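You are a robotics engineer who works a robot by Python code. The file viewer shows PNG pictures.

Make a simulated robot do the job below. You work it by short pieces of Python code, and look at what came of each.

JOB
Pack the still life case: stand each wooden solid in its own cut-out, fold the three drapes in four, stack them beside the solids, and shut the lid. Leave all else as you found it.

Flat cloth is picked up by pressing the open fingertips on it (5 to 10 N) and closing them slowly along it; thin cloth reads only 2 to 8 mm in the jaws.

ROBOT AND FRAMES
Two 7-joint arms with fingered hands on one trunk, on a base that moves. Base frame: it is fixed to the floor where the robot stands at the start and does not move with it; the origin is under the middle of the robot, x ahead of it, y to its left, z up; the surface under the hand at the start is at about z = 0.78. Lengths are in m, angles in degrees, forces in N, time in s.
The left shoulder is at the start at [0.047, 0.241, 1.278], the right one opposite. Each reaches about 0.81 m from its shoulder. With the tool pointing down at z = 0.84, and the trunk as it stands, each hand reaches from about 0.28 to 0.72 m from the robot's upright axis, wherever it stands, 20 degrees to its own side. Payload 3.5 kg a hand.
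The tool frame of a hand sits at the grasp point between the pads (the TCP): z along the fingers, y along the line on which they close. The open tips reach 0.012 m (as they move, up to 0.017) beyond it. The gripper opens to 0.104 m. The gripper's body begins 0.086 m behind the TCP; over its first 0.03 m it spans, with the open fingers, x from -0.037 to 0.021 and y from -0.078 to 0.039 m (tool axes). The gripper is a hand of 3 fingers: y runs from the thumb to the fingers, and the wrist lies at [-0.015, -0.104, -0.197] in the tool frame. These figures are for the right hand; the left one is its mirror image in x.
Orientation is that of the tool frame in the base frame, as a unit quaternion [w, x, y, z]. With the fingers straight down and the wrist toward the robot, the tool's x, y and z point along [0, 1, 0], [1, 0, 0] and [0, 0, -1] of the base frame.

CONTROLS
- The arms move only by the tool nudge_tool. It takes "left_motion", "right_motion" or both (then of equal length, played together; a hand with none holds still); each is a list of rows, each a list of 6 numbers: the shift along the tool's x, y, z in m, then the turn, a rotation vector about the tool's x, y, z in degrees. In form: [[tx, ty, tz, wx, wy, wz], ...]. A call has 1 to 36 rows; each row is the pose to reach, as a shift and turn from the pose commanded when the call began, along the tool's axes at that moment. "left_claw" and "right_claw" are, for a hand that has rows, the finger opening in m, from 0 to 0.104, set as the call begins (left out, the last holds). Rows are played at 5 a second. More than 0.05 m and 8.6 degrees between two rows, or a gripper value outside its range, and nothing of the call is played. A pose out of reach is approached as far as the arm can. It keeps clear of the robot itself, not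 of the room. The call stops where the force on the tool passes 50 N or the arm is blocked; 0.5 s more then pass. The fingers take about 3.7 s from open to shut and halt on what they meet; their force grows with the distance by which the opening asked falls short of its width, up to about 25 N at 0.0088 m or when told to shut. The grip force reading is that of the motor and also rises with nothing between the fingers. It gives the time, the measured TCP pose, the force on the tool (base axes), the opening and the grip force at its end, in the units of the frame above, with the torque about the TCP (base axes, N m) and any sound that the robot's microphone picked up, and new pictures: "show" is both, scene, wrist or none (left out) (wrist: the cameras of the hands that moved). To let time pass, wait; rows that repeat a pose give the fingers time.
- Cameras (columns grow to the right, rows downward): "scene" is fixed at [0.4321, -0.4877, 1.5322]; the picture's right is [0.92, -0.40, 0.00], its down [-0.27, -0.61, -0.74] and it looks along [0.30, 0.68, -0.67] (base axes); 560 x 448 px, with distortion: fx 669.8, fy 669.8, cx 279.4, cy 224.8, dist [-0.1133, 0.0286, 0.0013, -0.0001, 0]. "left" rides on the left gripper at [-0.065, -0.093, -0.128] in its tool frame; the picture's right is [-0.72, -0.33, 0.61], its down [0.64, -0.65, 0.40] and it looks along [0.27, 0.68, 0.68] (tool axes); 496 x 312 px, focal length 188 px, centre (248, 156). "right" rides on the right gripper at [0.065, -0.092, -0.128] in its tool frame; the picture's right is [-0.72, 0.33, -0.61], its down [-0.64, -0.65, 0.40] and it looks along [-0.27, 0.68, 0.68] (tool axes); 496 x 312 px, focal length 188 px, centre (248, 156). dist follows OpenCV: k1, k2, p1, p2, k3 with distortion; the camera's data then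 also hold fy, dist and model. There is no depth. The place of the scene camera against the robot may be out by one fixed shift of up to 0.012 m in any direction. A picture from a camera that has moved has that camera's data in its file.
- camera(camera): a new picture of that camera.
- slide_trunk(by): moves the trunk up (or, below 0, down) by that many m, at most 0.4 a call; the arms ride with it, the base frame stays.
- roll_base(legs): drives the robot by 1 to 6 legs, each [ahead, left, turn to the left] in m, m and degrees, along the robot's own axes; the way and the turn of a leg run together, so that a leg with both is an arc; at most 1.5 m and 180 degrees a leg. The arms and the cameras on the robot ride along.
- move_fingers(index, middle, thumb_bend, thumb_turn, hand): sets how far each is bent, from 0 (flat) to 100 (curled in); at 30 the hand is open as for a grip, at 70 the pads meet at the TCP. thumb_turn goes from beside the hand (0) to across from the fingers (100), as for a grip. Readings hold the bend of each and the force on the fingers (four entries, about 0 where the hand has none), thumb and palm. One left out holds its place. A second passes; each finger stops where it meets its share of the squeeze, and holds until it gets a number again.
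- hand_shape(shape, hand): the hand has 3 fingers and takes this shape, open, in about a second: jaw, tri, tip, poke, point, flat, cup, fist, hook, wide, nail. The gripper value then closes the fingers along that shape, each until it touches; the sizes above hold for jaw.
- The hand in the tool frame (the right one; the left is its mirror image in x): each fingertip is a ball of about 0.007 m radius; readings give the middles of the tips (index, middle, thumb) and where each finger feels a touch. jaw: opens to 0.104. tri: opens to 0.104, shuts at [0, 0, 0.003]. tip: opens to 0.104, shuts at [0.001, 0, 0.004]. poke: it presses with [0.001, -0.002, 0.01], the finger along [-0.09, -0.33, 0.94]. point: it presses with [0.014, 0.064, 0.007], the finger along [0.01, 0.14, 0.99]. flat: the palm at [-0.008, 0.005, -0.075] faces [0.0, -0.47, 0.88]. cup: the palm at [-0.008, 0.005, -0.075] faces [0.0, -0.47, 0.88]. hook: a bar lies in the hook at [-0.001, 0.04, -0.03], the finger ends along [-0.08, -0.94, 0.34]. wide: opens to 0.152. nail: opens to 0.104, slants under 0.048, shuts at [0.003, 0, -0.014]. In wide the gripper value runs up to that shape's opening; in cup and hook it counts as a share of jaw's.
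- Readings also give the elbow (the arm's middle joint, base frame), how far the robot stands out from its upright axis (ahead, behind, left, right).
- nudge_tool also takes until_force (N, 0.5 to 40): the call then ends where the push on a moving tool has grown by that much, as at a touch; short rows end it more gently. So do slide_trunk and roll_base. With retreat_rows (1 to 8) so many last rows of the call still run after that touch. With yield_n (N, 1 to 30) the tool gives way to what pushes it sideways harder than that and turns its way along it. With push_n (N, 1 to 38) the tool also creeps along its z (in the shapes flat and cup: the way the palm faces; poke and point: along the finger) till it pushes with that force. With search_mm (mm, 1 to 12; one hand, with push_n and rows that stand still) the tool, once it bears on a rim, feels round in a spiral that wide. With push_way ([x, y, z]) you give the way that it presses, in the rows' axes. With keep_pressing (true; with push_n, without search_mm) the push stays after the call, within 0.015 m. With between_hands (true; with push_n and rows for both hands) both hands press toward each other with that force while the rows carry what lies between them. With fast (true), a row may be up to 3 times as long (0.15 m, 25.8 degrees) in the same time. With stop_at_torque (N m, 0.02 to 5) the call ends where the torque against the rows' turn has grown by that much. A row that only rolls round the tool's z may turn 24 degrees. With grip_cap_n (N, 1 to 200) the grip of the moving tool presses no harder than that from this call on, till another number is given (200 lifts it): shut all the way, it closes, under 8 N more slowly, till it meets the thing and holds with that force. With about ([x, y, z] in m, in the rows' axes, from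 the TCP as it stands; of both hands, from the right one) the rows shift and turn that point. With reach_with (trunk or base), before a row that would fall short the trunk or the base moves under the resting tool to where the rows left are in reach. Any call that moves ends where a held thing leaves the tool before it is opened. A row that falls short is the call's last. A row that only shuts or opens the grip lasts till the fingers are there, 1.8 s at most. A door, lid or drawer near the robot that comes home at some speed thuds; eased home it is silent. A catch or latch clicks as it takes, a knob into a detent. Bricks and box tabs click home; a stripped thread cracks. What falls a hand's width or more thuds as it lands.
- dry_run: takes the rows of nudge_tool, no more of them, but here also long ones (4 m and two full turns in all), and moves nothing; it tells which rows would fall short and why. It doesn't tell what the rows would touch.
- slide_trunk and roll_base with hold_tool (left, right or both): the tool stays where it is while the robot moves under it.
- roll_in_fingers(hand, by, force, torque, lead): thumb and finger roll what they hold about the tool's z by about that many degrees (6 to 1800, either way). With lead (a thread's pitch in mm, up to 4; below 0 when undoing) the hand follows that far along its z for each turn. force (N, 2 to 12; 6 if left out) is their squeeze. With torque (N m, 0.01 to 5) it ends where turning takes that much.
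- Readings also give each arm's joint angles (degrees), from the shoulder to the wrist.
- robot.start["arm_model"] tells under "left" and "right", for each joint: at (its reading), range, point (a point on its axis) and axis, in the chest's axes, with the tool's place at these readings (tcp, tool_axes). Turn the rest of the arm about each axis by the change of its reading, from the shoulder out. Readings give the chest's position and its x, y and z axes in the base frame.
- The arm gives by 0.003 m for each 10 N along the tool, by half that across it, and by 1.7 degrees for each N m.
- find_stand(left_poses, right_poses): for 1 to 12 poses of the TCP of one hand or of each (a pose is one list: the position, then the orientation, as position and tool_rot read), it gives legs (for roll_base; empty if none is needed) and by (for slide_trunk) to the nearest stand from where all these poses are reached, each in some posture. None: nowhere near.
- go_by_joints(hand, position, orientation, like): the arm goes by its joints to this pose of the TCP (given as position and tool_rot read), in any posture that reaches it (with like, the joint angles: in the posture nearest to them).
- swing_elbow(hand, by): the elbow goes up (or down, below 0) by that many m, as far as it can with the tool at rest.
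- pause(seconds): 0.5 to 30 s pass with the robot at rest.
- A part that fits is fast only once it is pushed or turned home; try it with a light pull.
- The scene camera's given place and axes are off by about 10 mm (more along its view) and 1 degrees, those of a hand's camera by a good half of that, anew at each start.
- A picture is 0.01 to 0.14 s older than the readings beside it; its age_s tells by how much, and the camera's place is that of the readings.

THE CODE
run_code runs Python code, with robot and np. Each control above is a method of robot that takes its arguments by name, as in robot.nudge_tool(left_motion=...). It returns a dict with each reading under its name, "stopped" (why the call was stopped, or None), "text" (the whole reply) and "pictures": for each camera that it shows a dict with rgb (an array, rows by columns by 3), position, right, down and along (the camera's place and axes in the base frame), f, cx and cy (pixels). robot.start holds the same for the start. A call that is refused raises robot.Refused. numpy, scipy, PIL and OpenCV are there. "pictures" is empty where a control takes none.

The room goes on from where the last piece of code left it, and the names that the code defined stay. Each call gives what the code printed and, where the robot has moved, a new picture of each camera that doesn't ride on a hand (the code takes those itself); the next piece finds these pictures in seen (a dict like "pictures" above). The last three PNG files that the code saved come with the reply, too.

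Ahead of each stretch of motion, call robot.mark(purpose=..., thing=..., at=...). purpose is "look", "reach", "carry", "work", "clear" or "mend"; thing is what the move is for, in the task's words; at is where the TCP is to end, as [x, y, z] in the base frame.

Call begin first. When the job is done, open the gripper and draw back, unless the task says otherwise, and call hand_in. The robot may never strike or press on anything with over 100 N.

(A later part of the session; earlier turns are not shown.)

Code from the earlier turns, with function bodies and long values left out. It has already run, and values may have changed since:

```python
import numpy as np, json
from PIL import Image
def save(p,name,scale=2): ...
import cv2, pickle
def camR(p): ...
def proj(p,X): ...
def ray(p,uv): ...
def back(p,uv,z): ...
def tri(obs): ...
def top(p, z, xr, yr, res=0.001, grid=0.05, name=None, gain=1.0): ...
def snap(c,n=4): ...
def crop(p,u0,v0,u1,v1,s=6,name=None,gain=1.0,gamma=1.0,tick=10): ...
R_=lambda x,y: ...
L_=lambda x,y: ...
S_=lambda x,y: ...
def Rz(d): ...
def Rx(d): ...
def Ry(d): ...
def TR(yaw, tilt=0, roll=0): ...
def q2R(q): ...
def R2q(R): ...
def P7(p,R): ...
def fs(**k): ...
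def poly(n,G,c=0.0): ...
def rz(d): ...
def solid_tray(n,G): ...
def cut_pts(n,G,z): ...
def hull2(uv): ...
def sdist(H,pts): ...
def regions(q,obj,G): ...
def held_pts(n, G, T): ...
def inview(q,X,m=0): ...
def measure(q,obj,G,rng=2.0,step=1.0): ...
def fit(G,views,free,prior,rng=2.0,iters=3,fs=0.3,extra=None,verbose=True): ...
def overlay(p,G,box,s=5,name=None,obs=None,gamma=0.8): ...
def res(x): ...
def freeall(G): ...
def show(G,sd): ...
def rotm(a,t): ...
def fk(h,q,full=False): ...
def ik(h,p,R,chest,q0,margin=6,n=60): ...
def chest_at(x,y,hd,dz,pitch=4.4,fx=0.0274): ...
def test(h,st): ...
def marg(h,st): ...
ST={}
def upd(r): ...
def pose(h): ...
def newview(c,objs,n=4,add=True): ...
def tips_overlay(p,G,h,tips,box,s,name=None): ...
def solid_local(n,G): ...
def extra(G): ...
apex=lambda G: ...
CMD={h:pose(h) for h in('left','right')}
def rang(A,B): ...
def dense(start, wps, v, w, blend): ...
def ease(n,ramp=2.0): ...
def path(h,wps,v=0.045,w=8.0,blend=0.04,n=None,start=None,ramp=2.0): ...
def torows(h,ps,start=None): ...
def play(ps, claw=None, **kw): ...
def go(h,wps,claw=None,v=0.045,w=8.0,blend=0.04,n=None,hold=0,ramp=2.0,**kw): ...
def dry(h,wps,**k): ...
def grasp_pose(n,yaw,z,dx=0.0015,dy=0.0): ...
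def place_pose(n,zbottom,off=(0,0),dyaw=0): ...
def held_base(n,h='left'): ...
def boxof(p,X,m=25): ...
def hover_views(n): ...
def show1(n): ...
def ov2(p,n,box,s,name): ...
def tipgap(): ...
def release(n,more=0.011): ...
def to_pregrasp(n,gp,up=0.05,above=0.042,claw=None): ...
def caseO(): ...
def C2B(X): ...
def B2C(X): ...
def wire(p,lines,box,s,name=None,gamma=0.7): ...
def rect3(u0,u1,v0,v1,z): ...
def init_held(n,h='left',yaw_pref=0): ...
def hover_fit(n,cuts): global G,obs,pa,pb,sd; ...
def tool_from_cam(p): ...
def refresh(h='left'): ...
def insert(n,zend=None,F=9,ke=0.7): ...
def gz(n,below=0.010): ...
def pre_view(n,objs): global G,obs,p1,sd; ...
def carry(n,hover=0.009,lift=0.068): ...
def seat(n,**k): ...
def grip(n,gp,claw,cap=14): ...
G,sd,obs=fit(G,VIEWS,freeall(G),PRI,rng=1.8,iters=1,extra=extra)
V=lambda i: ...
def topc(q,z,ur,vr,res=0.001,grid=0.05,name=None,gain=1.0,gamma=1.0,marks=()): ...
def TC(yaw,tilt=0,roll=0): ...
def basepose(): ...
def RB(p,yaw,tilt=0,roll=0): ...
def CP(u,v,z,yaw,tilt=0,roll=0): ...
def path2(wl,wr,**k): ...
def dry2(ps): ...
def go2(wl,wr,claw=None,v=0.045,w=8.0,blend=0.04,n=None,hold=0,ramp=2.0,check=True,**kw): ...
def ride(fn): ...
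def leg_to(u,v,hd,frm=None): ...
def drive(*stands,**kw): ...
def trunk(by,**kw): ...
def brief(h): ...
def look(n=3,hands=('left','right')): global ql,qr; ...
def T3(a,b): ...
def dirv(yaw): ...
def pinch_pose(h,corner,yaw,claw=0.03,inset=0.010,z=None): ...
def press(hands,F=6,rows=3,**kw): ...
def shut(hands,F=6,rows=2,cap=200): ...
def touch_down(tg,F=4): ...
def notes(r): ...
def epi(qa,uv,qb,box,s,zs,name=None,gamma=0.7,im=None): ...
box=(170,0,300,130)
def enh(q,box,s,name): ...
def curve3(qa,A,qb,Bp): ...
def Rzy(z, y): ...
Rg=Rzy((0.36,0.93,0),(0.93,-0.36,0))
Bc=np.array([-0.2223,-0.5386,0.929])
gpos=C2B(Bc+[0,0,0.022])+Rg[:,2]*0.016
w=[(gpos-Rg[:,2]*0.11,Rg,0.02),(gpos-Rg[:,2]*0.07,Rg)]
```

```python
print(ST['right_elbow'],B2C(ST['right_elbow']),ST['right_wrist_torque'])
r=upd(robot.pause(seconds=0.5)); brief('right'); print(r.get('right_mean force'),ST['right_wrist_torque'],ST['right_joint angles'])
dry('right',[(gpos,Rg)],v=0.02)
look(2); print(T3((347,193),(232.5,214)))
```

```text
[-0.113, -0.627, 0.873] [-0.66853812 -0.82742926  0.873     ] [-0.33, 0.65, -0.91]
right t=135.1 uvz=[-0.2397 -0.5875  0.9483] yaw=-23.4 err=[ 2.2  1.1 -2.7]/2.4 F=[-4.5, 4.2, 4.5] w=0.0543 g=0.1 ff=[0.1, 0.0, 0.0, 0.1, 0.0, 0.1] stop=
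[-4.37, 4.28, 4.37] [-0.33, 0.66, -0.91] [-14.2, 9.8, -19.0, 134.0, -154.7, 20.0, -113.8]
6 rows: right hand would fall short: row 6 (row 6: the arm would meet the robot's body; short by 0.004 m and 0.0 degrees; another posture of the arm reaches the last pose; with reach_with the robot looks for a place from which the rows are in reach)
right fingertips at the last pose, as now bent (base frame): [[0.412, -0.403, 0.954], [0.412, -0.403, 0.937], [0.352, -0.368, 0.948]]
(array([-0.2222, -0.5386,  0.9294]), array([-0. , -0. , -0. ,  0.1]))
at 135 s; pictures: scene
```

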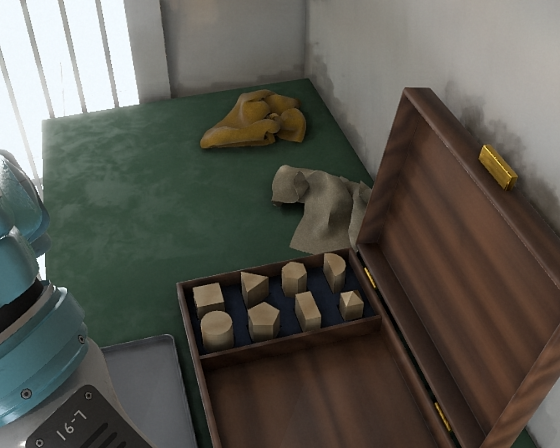

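```python
crop(ql,300,0,496,312,4,'a.png',gamma=1.0);crop(qr,0,0,496,312,3,'b.png',gamma=0.8)
ch=(np.array(ST['chest position']),np.array(ST['chest axes']).T); P,Rt,pts,axs=fk('right',ST['right_joint angles'],True)
print(B2C(pts@ch[1].T+ch[0]).round(3),B2C(ch[1]@P+ch[0]))
F=np.array(r['right_mean force']);tq=np.array(ST['right_wrist_torque']);p,R=pose('right')
r0=np.cross(F,tq)/(F@F); print(F@tq/np.linalg.norm(F),'F tool',R.T@F)
for t in (-0.1,-0.05,0,0.05,0.1,0.15): X=r0+t*F/np.linalg.norm(F); print((R.T@X).round(3),B2C(p+X).round(3))
```

```text
[[-0.572 -0.718  1.157]
 [-0.572 -0.785  1.157]
 [-0.608 -0.801  1.075]
 [-0.668 -0.827  0.872]
 [-0.581 -0.793  0.873]
 [-0.414 -0.727  0.933]
 [-0.366 -0.7    0.933]] [-0.24007526 -0.58731434  0.94752675]
0.03860346612511487 F tool [ 4.45263858 -5.90107312  1.36511749]
[-0.086  0.025 -0.162] [-0.28  -0.747  0.864]
[-0.056 -0.014 -0.153] [-0.313 -0.723  0.893]
[-0.026 -0.053 -0.144] [-0.345 -0.699  0.922]
[ 0.003 -0.092 -0.135] [-0.378 -0.675  0.951]
[ 0.033 -0.132 -0.126] [-0.411 -0.65   0.98 ]
[ 0.062 -0.171 -0.117] [-0.444 -0.626  1.009]
at 135 s; pictures: a.png, b.png
```

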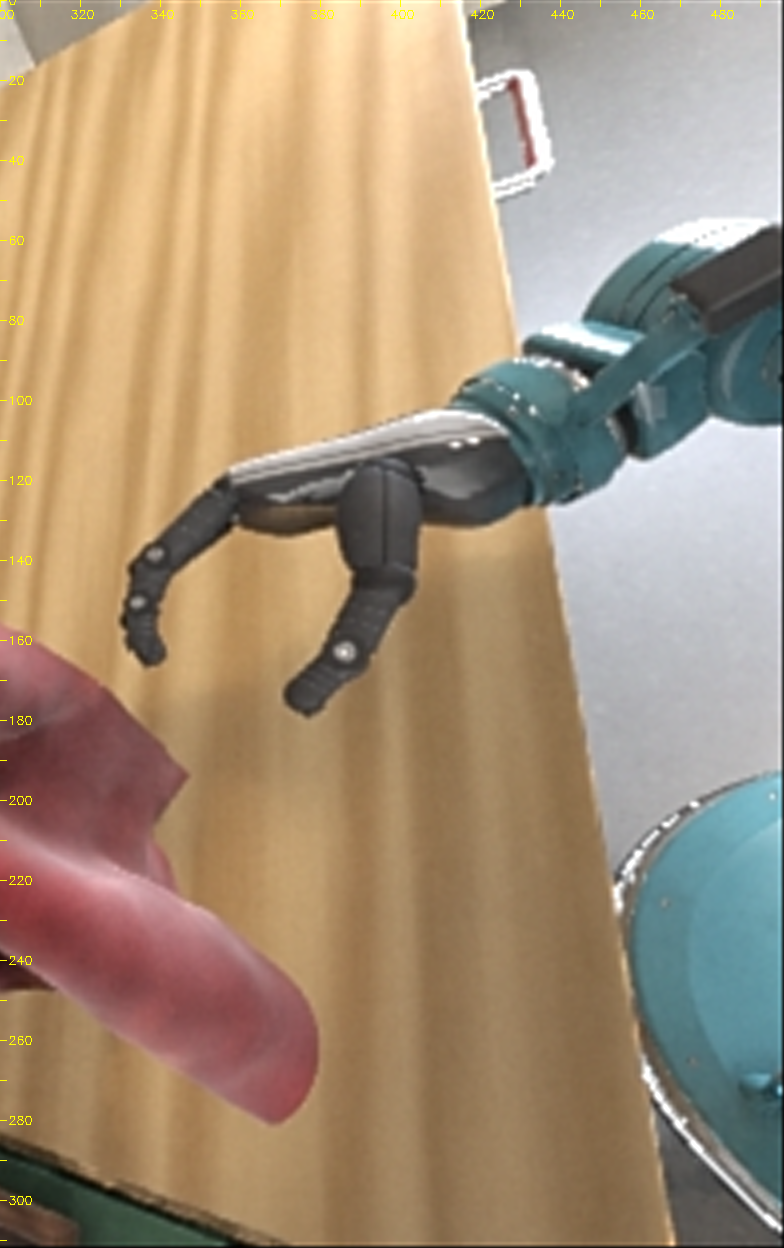

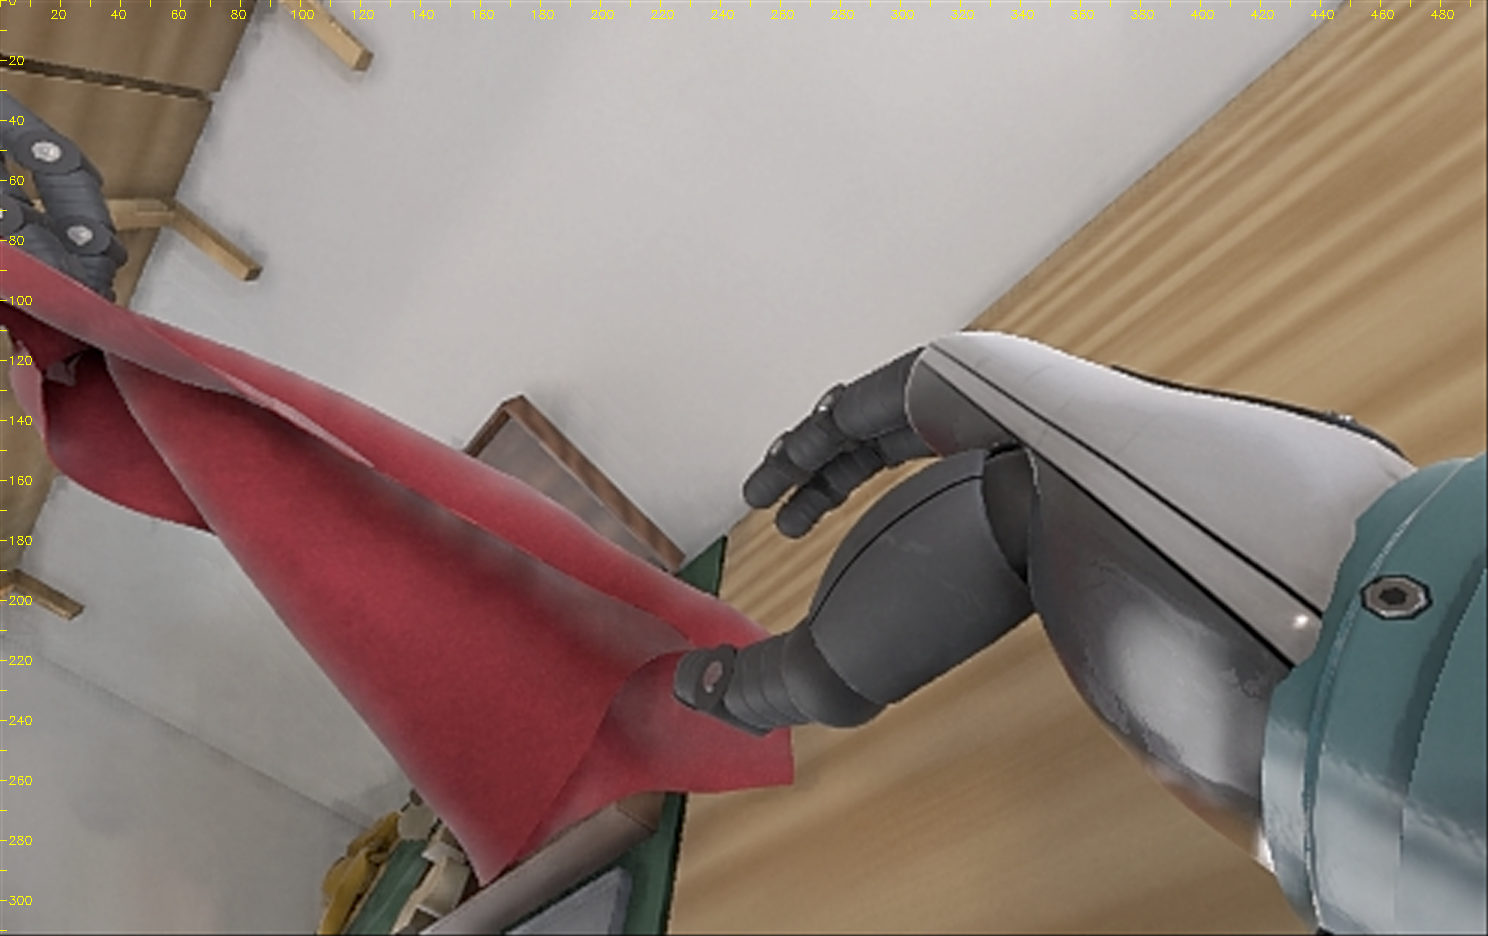

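```python
r=upd(robot.swing_elbow(hand='right',by=0.12)); brief('right'); notes(r); print(ST['right_joint angles'],ST['right_wrist_torque'],B2C(ST['right_elbow']))
dry('right',[(gpos,Rg)],v=0.02);
```

```text
right t=135.6 uvz=[-0.2398 -0.5876  0.9482] yaw=-23.4 err=[ 2.1  1.1 -2.8]/2.4 F=[-4.3, 4.1, 4.4] w=0.0543 g=0.0 ff=[0.0, 0.2, 0.1, 0.0, 0.0, 0.1] stop=
  ! right hand out of reach, approached as far as the arm can row 1
[-14.2, 9.8, -19.0, 134.0, -154.7, 20.0, -113.8] [-0.33, 0.63, -0.89] [-0.66754745 -0.82729296  0.872     ]
6 rows: right hand would fall short: row 6 (row 6: the arm would meet the robot's body; short by 0.004 m and 0.0 degrees; another posture of the arm reaches the last pose; with reach_with the robot looks for a place from which the rows are in reach)
right fingertips at the last pose, as now bent (base frame): [[0.412, -0.403, 0.954], [0.412, -0.403, 0.937], [0.352, -0.368, 0.948]]
at 136 s; pictures: scene
```

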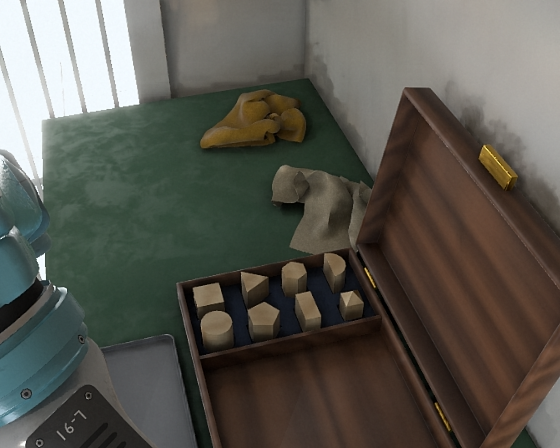

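```python
gp2=gpos+Rg[:,2]*0.002
tgR=CP(-0.23,-0.68,1.12,10)
dry('right',[(gp2,Rg,0.0),(C2B([-0.22,-0.63,1.0]),Rzy((0.2,0.7,-0.7),(0.93,-0.2,0))),tgR],v=0.035);
go('right',[(gp2,Rg)],v=0.018); print(ST['right_joint angles'],ST['right_wrist_torque'])
look(1); a=np.hstack([crop(ql,280,130,400,250,5,gamma=0.8),crop(qr,190,130,330,250,5,gamma=0.7)]);Image.fromarray(a).save('a.png')
```

```text
16 rows: right hand would fall short: row 3, 4, 5, 6, 7, 8, 9, 10, 11, 12, 13, 14, 15, 16 (row 3: the arm would meet the robot's body; short by 0.009 m and 0.0 degrees; another posture of the arm reaches the last pose; with reach_with the robot looks for a place from which the rows are in reach)
right fingertips at the last pose, as now bent (base frame): [[0.374, -0.532, 1.114], [0.373, -0.549, 1.114], [0.304, -0.538, 1.115]]
  off target [-0.9 -9.2 -2.4] 2.3624171910419327
right t=137.3 uvz=[-0.2154 -0.531   0.9486] yaw=-23.4 err=[0. 0. 0.]/0.0 F=[-4.7, 4.3, 4.1] w=0.0543 g=0.0 ff=[0.0, 0.0, 0.1, 0.1, 0.0, 0.1] stop=
  ! right hand out of reach, approached as far as the arm can row 6 (row 6: the arm would meet the robot's body; short by 0.007 m and 0.0 degrees)
[-9.0, -1.7, -24.2, 127.1, -161.7, 22.7, -116.8] [-0.29, 0.61, -0.95]
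at 137 s; pictures: scene, a.png
```

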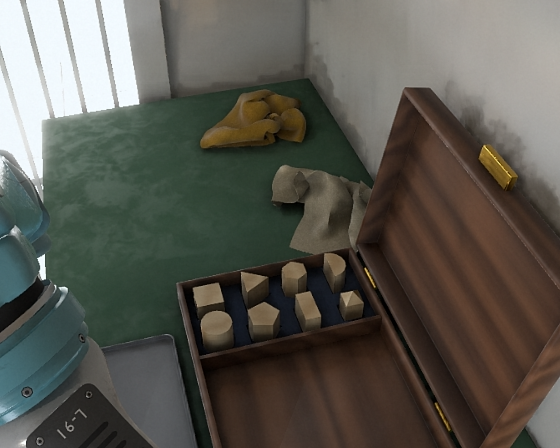

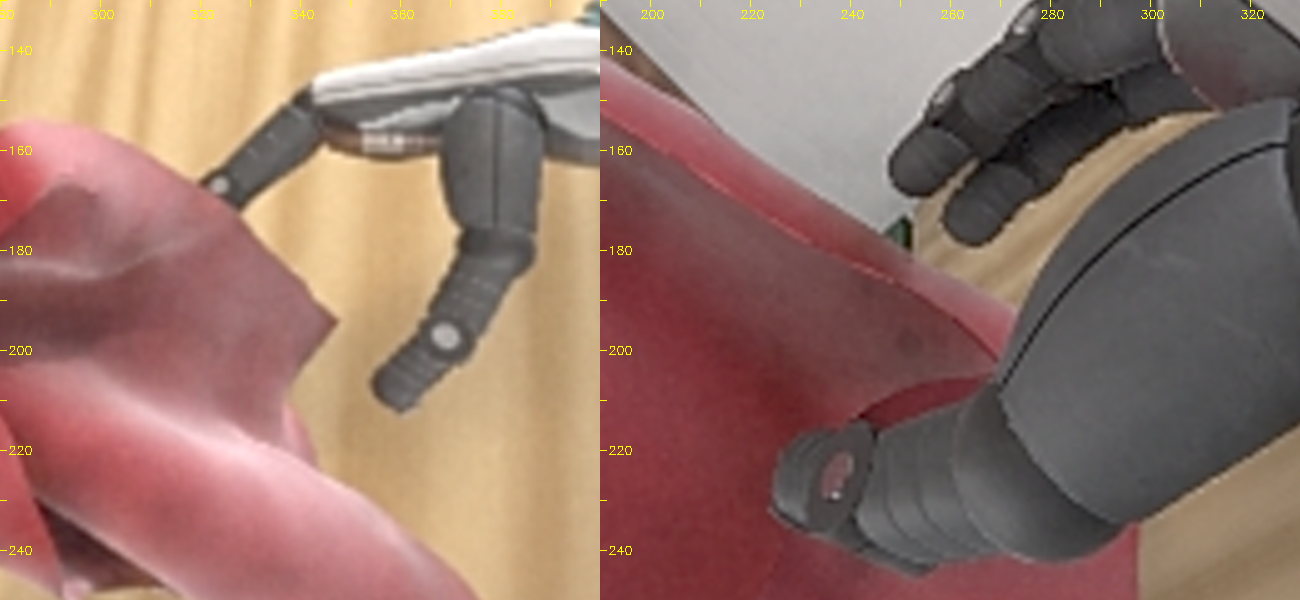

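```python
p,R=CMD['left']; d=rz(G['cyaw'])@np.array([-0.002,-0.009,0])
robot.mark(purpose='work',thing='red drape',at=CMD['right'][0].tolist())
ps={'left':path('left',[(p+d,R)],n=4),'right':[CMD['right']]*4}
for h in ps: ps[h]+=[ps[h][-1]]*8
play(ps,{'right':0.0},grip_cap_n=7); print(ST['right_fingertips'],ST['right_joint angles'])
look(1); a=np.hstack([crop(ql,280,130,400,250,5,gamma=0.8),crop(qr,190,130,330,250,5,gamma=0.7)]);Image.fromarray(a).save('a.png')
p,R=CMD['right']
for nm,w in {'retrace':[(p-R[:,2]*0.10,R,0.03),CP(-0.2,-0.675,0.98,50),CP(-0.23,-0.68,1.1,10)],
 'direct':[CP(-0.21,-0.68,1.0,30),CP(-0.23,-0.68,1.1,10)],
 'back+':[(p-R[:,2]*0.07+[0.03,0,0.01],R,0.03),CP(-0.2,-0.68,1.03,20),CP(-0.23,-0.68,1.1,10)],
 'back':[(p-R[:,2]*0.07,R,0.03),CP(-0.23,-0.68,1.1,10)]}.items():
    print(nm); dry('right',w,v=0.035)
```

```text
left t=140.0 uvz=[-0.204  -0.4887  1.1787] yaw=-49.8 err=[-1.9  0.6 -1.3]/0.4 F=[1.4, 0.0, -0.6] w=0.0000 g=7.0 ff=[0.0, 0.1, 0.1, 0.0, 0.0, 0.0] stop=
right t=140.0 uvz=[-0.2154 -0.531   0.9485] yaw=-23.4 err=[ 0.   0.  -0.1]/0.0 F=[-4.5, 4.0, 4.3] w=0.0000 g=7.0 ff=[0.0, 0.0, 0.0, 0.0, 0.1, 0.1] stop=
[[0.0061, 0.0037, 0.0045], [-0.0123, 0.0007, 0.0043], [0.0015, -0.009, 0.004]] [-9.0, -1.7, -24.2, 127.1, -161.7, 22.7, -116.8]
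retrace
22 rows: every row is in reach
right fingertips at the last pose, as now bent (base frame): [[0.345, -0.535, 1.094], [0.343, -0.554, 1.095], [0.334, -0.542, 1.095]]
direct
17 rows: every row is in reach
right fingertips at the last pose, as now bent (base frame): [[0.345, -0.535, 1.094], [0.343, -0.554, 1.095], [0.334, -0.542, 1.095]]
back+
17 rows: every row is in reach
right fingertips at the last pose, as now bent (base frame): [[0.345, -0.535, 1.094], [0.343, -0.554, 1.095], [0.334, -0.542, 1.095]]
back
16 rows: right hand would fall short: row 5, 6, 7, 8, 9, 10, 11, 12, 13, 14, 15, 16 (row 5: joint 4 at its end (1 is at the shoulder); short by 0.01 m and 5.0 degrees; another posture of the arm reaches the last pose; with reach_with the robot looks for a place from which the rows are in reach)
right fingertips at the last pose, as now bent (base frame): [[0.345, -0.535, 1.094], [0.343, -0.554, 1.095], [0.334, -0.542, 1.095]]
at 141 s; pictures: scene, a.png
```

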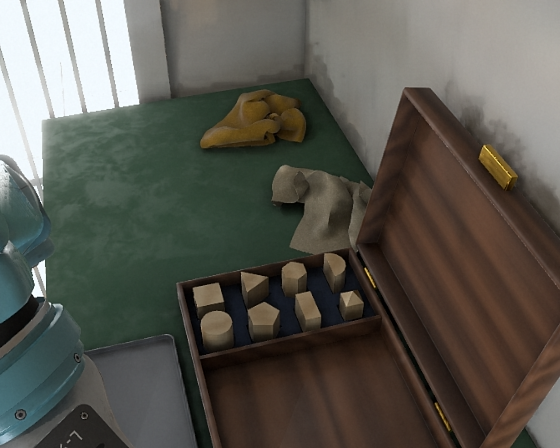

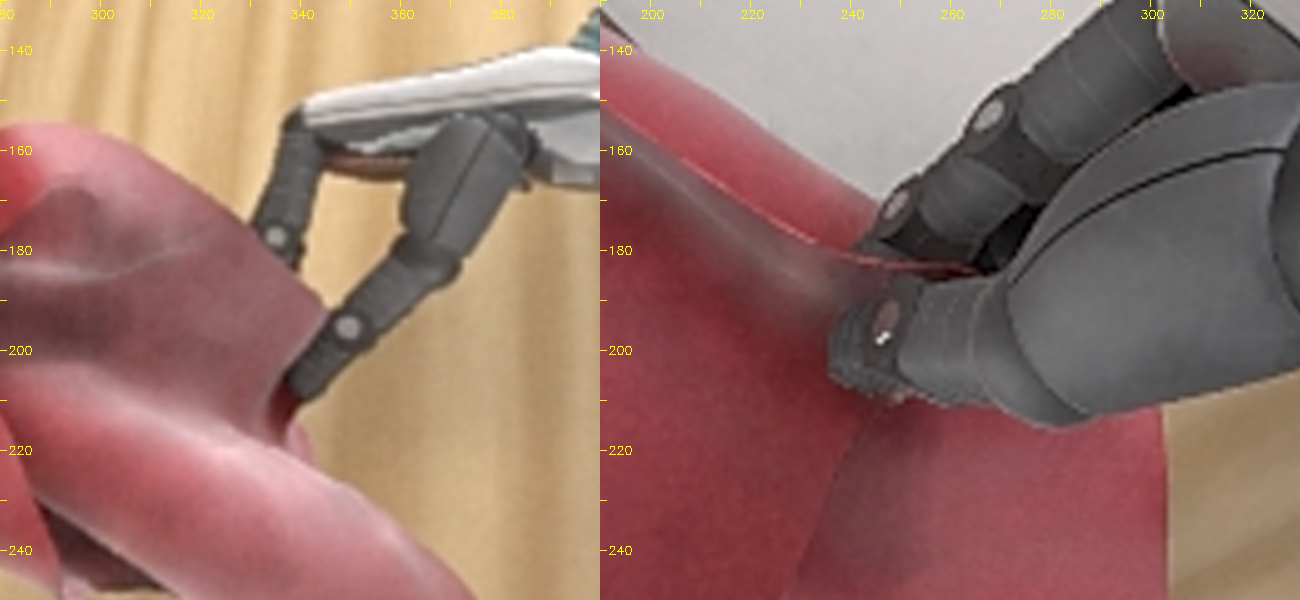

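```python
wl=[CP(-0.23,-0.50,1.14,-45),CP(-0.26,-0.46,1.12,-40)]; wr=[CP(-0.21,-0.66,1.01,25),CP(-0.26,-0.68,1.12,10)]
ps=path2(wl,wr,v=0.035); print([round(np.linalg.norm(a[0]-b[0]),3) for a,b in zip(ps['left'],ps['right'])],dry2(ps))
assert max(np.linalg.norm(a[0]-b[0]) for a,b in zip(ps['left'],ps['right']))<0.238
robot.mark(purpose='work',thing='red drape',at=wr[-1][0].tolist())
go2(wl,wr,v=0.035); print(ST['right_joint angles'],ST['left_joint angles'])
```

```text
[np.float64(0.233), np.float64(0.227), np.float64(0.219), np.float64(0.212), np.float64(0.206), np.float64(0.201), np.float64(0.197), np.float64(0.195), np.float64(0.196), np.float64(0.199), np.float64(0.204), np.float64(0.209), np.float64(0.213), np.float64(0.211), np.float64(0.212), np.float64(0.218), np.float64(0.22)] True
left t=144.5 uvz=[-0.2612 -0.4598  1.1185] yaw=-39.7 err=[-1.2  0.4 -1.5]/0.4 F=[0.9, -0.6, -0.4] w=0.0000 g=7.0 ff=[0.0, 0.0, 0.0, 0.0, 0.0, 0.0] stop=
right t=144.5 uvz=[-0.2595 -0.6814  1.1186] yaw=10.1 err=[ 0.3 -1.5 -1.4]/0.2 F=[-0.3, 0.4, 0.2] w=0.0000 g=7.1 ff=[0.0, 0.1, 0.1, 0.0, 0.1, 0.0] stop=
[98.7, 37.4, -48.5, 135.2, -100.3, 115.2, -103.7] [96.2, 35.0, -48.5, 130.1, 83.2, -99.5, 49.7]
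at 145 s; pictures: scene
```

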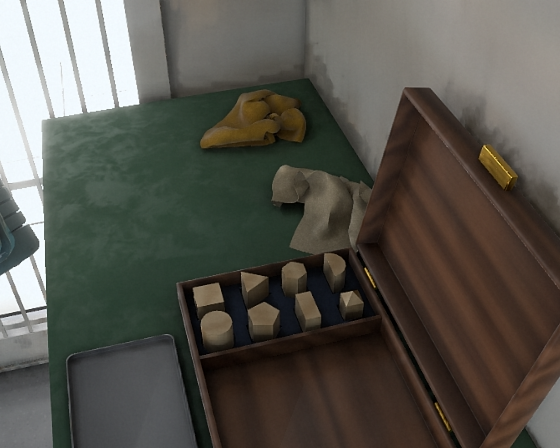

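```python
look(1); crop(ql,100,0,496,312,3,'a.png',gamma=0.8);crop(qr,0,0,396,312,3,'b.png',gamma=0.7);
```

```text
at 146 s; pictures: a.png, b.png
```

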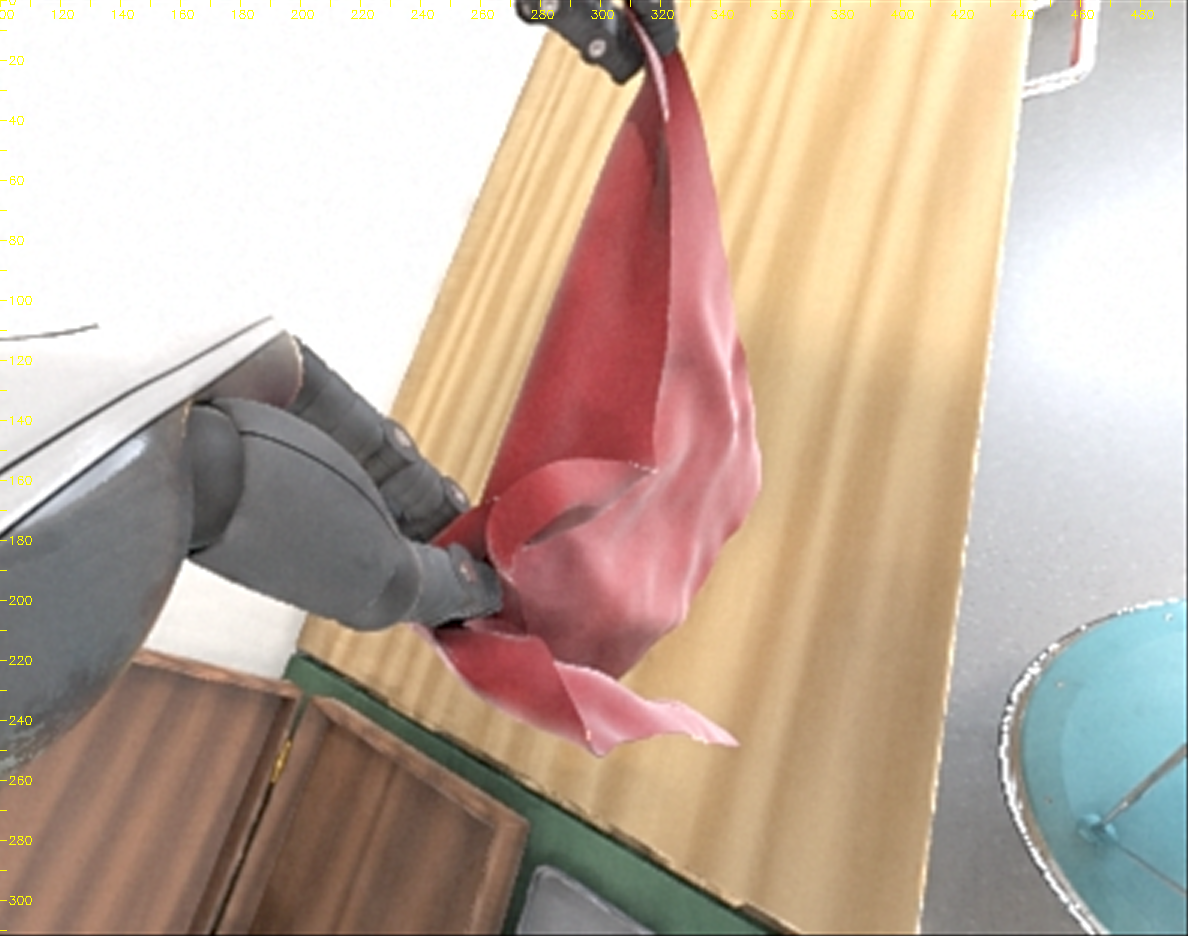

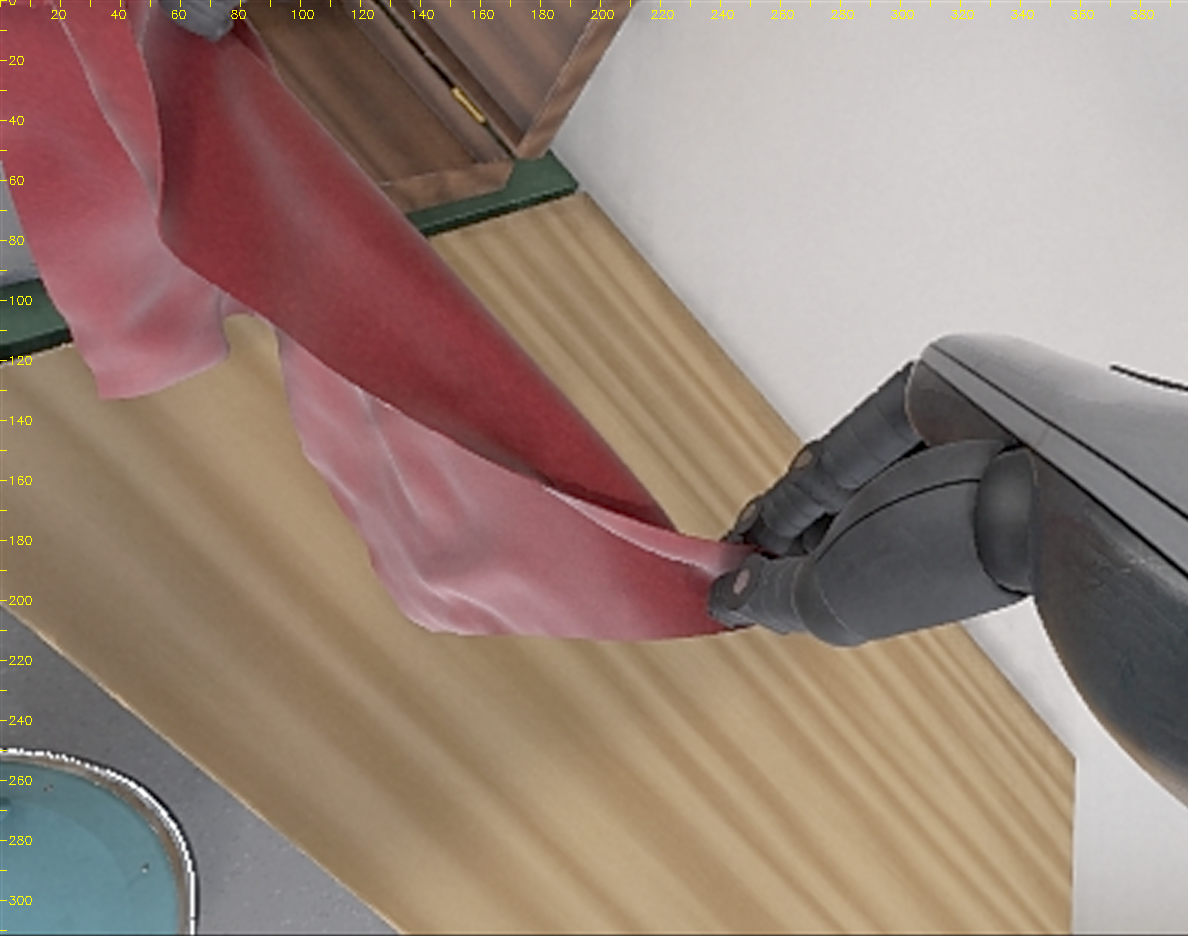

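```python
ch=(np.array(ST['chest position']),np.array(ST['chest axes']).T)
def Rair(h,az,dip,flip=False):
    # tool z: azimuth az (deg, from +u), dipping by dip; thumb toward the robot
    a=np.radians(az);d=np.radians(dip); z=(np.cos(a)*np.cos(d),np.sin(a)*np.cos(d),-np.sin(d)); y=np.array([np.sin(a),-np.cos(a),0])*(1 if h=='right' else -1)
    return Rzy(z,-y if flip else y)
def follow(h,ps,q0=None,ch=None):
    ch=ch or (np.array(ST['chest position']),np.array(ST['chest axes']).T); q=np.array(q0 if q0 is not None else ST[h+'_joint angles']); worst=0
    for p,R in ps: q,e,_=ik(h,p,R,ch,q,margin=3,n=25); worst=max(worst,e)
    return q.round(),round(worst*1000)
for v in (-0.42,-0.48):
  for az in (-45,-70,-90):
    for dip in (0,25,45):
        R=Rair('left',az,dip); P=C2B([-0.16,v,0.93]); w=[(P-R[:,2]*0.1,R,0.02),(P,R)]
        r=robot.dry_run(left_motion=torows('left',path('left',w)))
        print(v,az,dip,follow('left',path('left',w)),r['text'].split('\n')[0][:110])
dry('right',[CP(-0.16,-0.54,1.19,15,30)]);
```

```text
-0.42 -45 0 (array([ -9.,   0., -11., 126.,  -8., -17.,  95.]), 49) left hand would fall short: row 5, 6, 7, 8, 9, 10, 11, 12, 13, 14, 15, 16, 17, 18, 19 (row 5: joint 4 at its e
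-0.42 -45 25 (array([  8.,  22., -28., 137., -17., -63., 109.]), 72) left hand would fall short: row 5, 6, 7, 8, 9, 10, 11, 12, 13, 14, 15, 16, 17 (row 5: joint 4 at its end (1 is
-0.42 -45 45 (array([ 46.,  39., -57., 137.,   2., -96., 125.]), 57) left hand would fall short: row 6, 7, 8, 9, 10, 11, 12, 13, 14, 15, 16 (row 6: joint 4 at its end (1 is at the
-0.42 -70 0 (array([  5.,  38., -22., 118.,  27.,  -6.,  95.]), 0) every row is in reach
-0.42 -70 25 (array([ 29.,  58., -45., 130.,   7., -36., 124.]), 2) every row is in reach
-0.42 -70 45 (array([ 50.,  56., -57., 134.,  23., -61., 111.]), 3) every row is in reach
-0.42 -90 0 (array([ 15.,  39., -21., 105., 122., -28.,   7.]), 0) every row is in reach
-0.42 -90 25 (array([ 44.,  63., -55., 117.,  71., -16.,  65.]), 0) every row is in reach
-0.42 -90 45 (array([ 51.,  59., -53., 124.,  52., -42.,  77.]), 0) every row is in reach
-0.48 -45 0 (array([-10.,  -9., -17., 122., -20., -15.,  95.]), 55) left hand would fall short: row 5, 6, 7, 8, 9, 10, 11, 12, 13, 14, 15, 16, 17, 18, 19 (row 5: joint 4 at its e
-0.48 -45 25 (array([ 11.,  12., -36., 133., -27., -67., 108.]), 75) left hand would fall short: row 5, 6, 7, 8, 9, 10, 11, 12, 13, 14, 15, 16, 17 (row 5: joint 4 at its end (1 is
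-0.48 -45 45 (array([  64.,   31.,  -77.,  132.,    5., -103.,  140.]), 44) left hand would fall short: row 6, 7, 8, 9, 10, 11, 12, 13, 14, 15 (row 6: joint 4 at its end (1 is at the sho
-0.48 -70 0 (array([  7.,  26., -26., 118.,  15., -13.,  97.]), 0) every row is in reach
-0.48 -70 25 (array([ 26.,  40., -41., 130.,   7., -47., 110.]), 9) every row is in reach
-0.48 -70 45 (array([ 53.,  43., -61., 132.,  17., -72., 113.]), 8) every row is in reach
-0.48 -90 0 (array([ 20.,  37., -32., 107., 113., -18.,  15.]), 0) every row is in reach
-0.48 -90 25 (array([ 38.,  49., -47., 119.,  50., -27.,  79.]), 0) every row is in reach
-0.48 -90 45 (array([ 54.,  48., -56., 124.,  42., -51.,  85.]), 0) every row is in reach
7 rows: every row is in reach
right fingertips at the last pose, as now bent (base frame): [[0.435, -0.406, 1.188], [0.435, -0.423, 1.186], [0.425, -0.413, 1.182]]
at 147 s; pictures: scene
```

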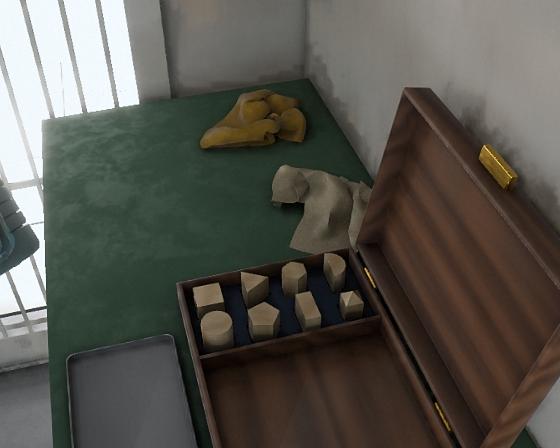

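```python
wl=[CP(-0.16,-0.44,1.01,-50)]; wr=[CP(-0.15,-0.54,1.20,15,25)]
robot.mark(purpose='work',thing='red drape',at=wl[-1][0].tolist())
go2(wl,wr,v=0.03)
Ro=Rair('left',-80,25); w=[(C2B([-0.17,-0.35,0.985]),Ro)]
robot.mark(purpose='reach',thing='red drape',at=w[-1][0].tolist())
ps=[CMD['left']]*3+path('left',w)
play({'left':ps},{'left':0.055})
```

```text
left t=148.9 uvz=[-0.1613 -0.4395  1.0092] yaw=-49.6 err=[-1.2  0.7 -0.8]/0.4 F=[0.4, -0.9, 2.5] w=0.0000 g=6.7 ff=[0.0, 0.1, 0.1, 0.0, 0.0, 0.0] stop=
right t=148.9 uvz=[-0.1489 -0.5404  1.1981] yaw=15.1 err=[ 1.  -0.6 -1.9]/0.2 F=[-0.4, 1.2, -0.2] w=0.0000 g=6.9 ff=[0.0, 0.0, 0.0, 0.1, 0.1, 0.0] stop=
left t=153.6 uvz=[-0.1714 -0.3493  0.9843] yaw=10.4 err=[-1.3  0.9 -0.7]/0.4 F=[-1.0, -0.6, -0.4] w=0.0540 g=0.1 ff=[0.1, 0.1, 0.0, 0.1, 0.1, 0.0] stop=
at 154 s; pictures: scene
```

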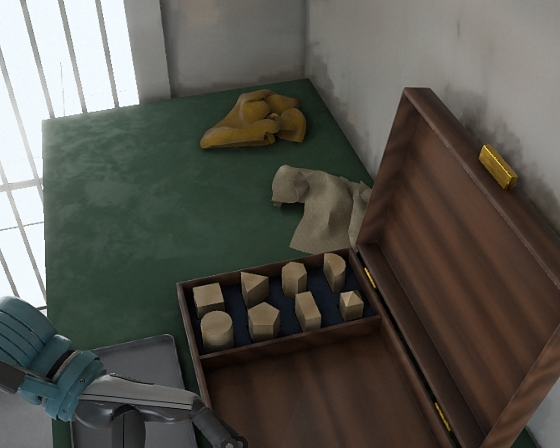

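```python
def calm(h='left',tol=0.15,tmax=6):
    a=cv2.GaussianBlur(robot.camera(camera=h)['pictures'][h]['rgb'].astype(np.float32),(0,0),1.5)
    for i in range(tmax):
        b=cv2.GaussianBlur(robot.camera(camera=h)['pictures'][h]['rgb'].astype(np.float32),(0,0),1.5)
        if (np.abs(a-b).max(2)>12).sum()<15: return i
        a=b
    return -1
print(calm()); look(2); crop(ql,0,0,496,312,3,'a.png',gamma=0.8);crop(qr,0,0,496,312,3,'b.png',gamma=0.7);
```

```text
0
at 154 s; pictures: a.png, b.png
```

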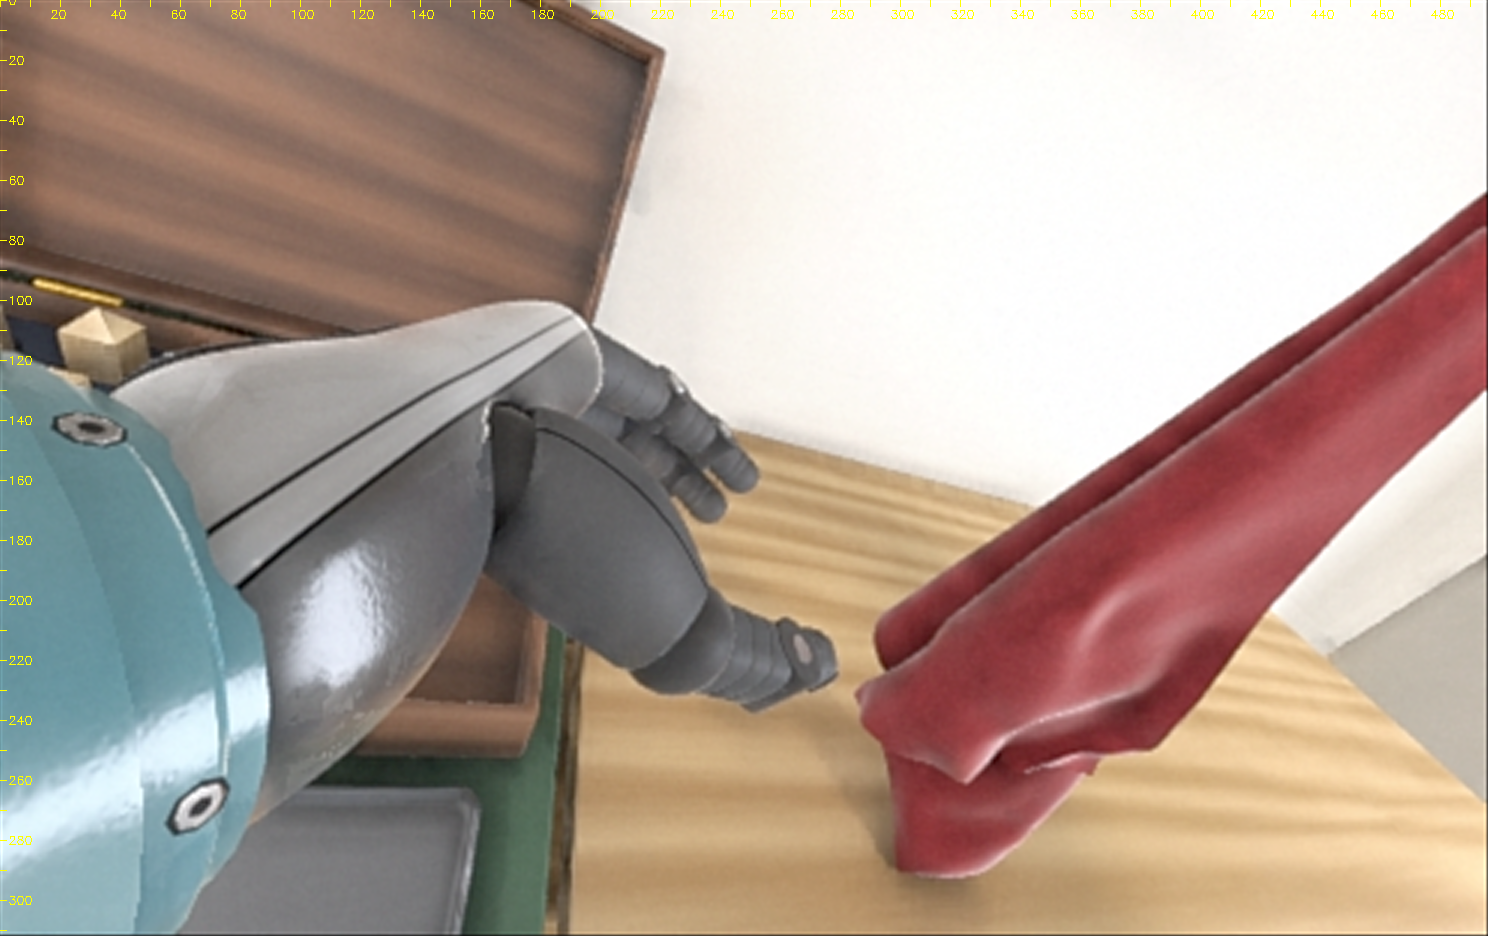

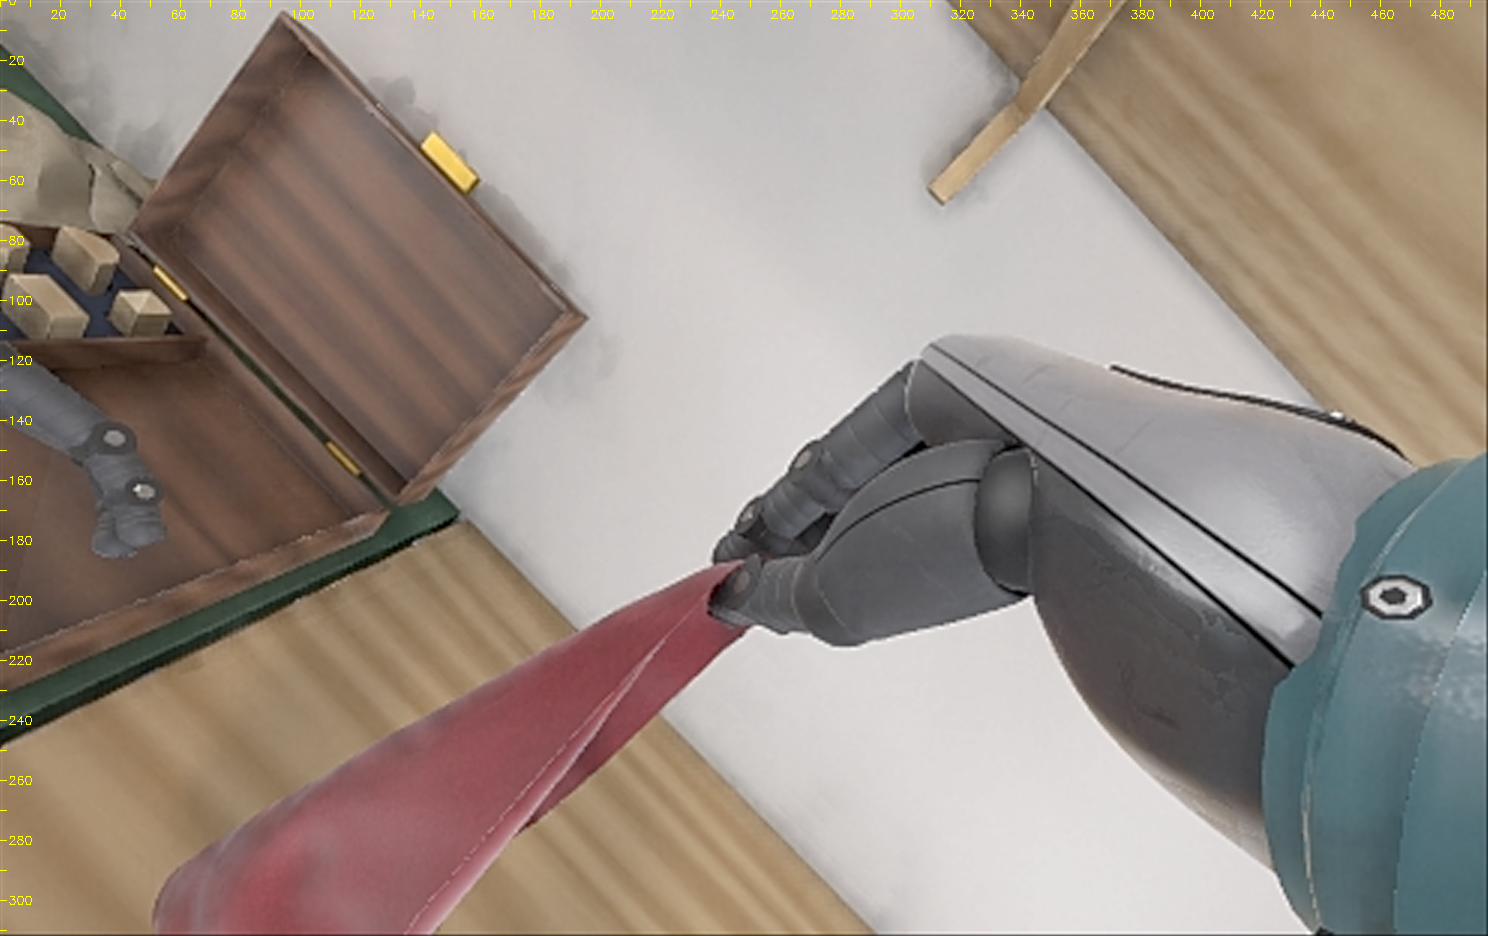

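```python
look(6); crop(ql,275,160,440,300,9,'a.png',gamma=0.7); enh(ql,(275,160,440,300),9,'b.png'); crop(qr,40,170,270,312,6,'c.png',gamma=0.7)
print(B2C(ql['position']),B2C(qr['position']))
print(curve3(qr,[(220,226),(200,246),(180,268),(160,290),(145,304),(137,311)],ql,[(495,130),(460,162),(420,205),(400,235),(385,249)]))
for z in (0.9,0.92,0.94): print(z,B2C(back(ql,np.array([(385,249),(364,258),(335,250),(322,260),(285,232),(292,210)]),z))[:,:2].round(3).tolist())
```

```text
[-0.28662904 -0.27591676  1.09325481] [-0.30705923 -0.51196263  1.27726228]
[[-0.1574 -0.5566  1.1265 53.7   ]
 [-0.1683 -0.5514  1.1165 25.    ]
 [-0.1778 -0.5489  1.1013  0.    ]
 [-0.1808 -0.553   1.0629  0.4   ]
 [-0.1852 -0.5535  1.0384  0.1   ]
 [-0.1876 -0.5535  1.0248  0.3   ]]
0.9 [[-0.183, -0.636], [-0.198, -0.569], [-0.187, -0.518], [-0.201, -0.484], [-0.164, -0.44], [-0.125, -0.469]]
0.92 [[-0.194, -0.599], [-0.207, -0.539], [-0.197, -0.493], [-0.21, -0.463], [-0.177, -0.423], [-0.141, -0.449]]
0.94 [[-0.205, -0.562], [-0.216, -0.508], [-0.208, -0.468], [-0.218, -0.441], [-0.189, -0.406], [-0.158, -0.429]]
at 154 s; pictures: a.png, b.png, c.png
```

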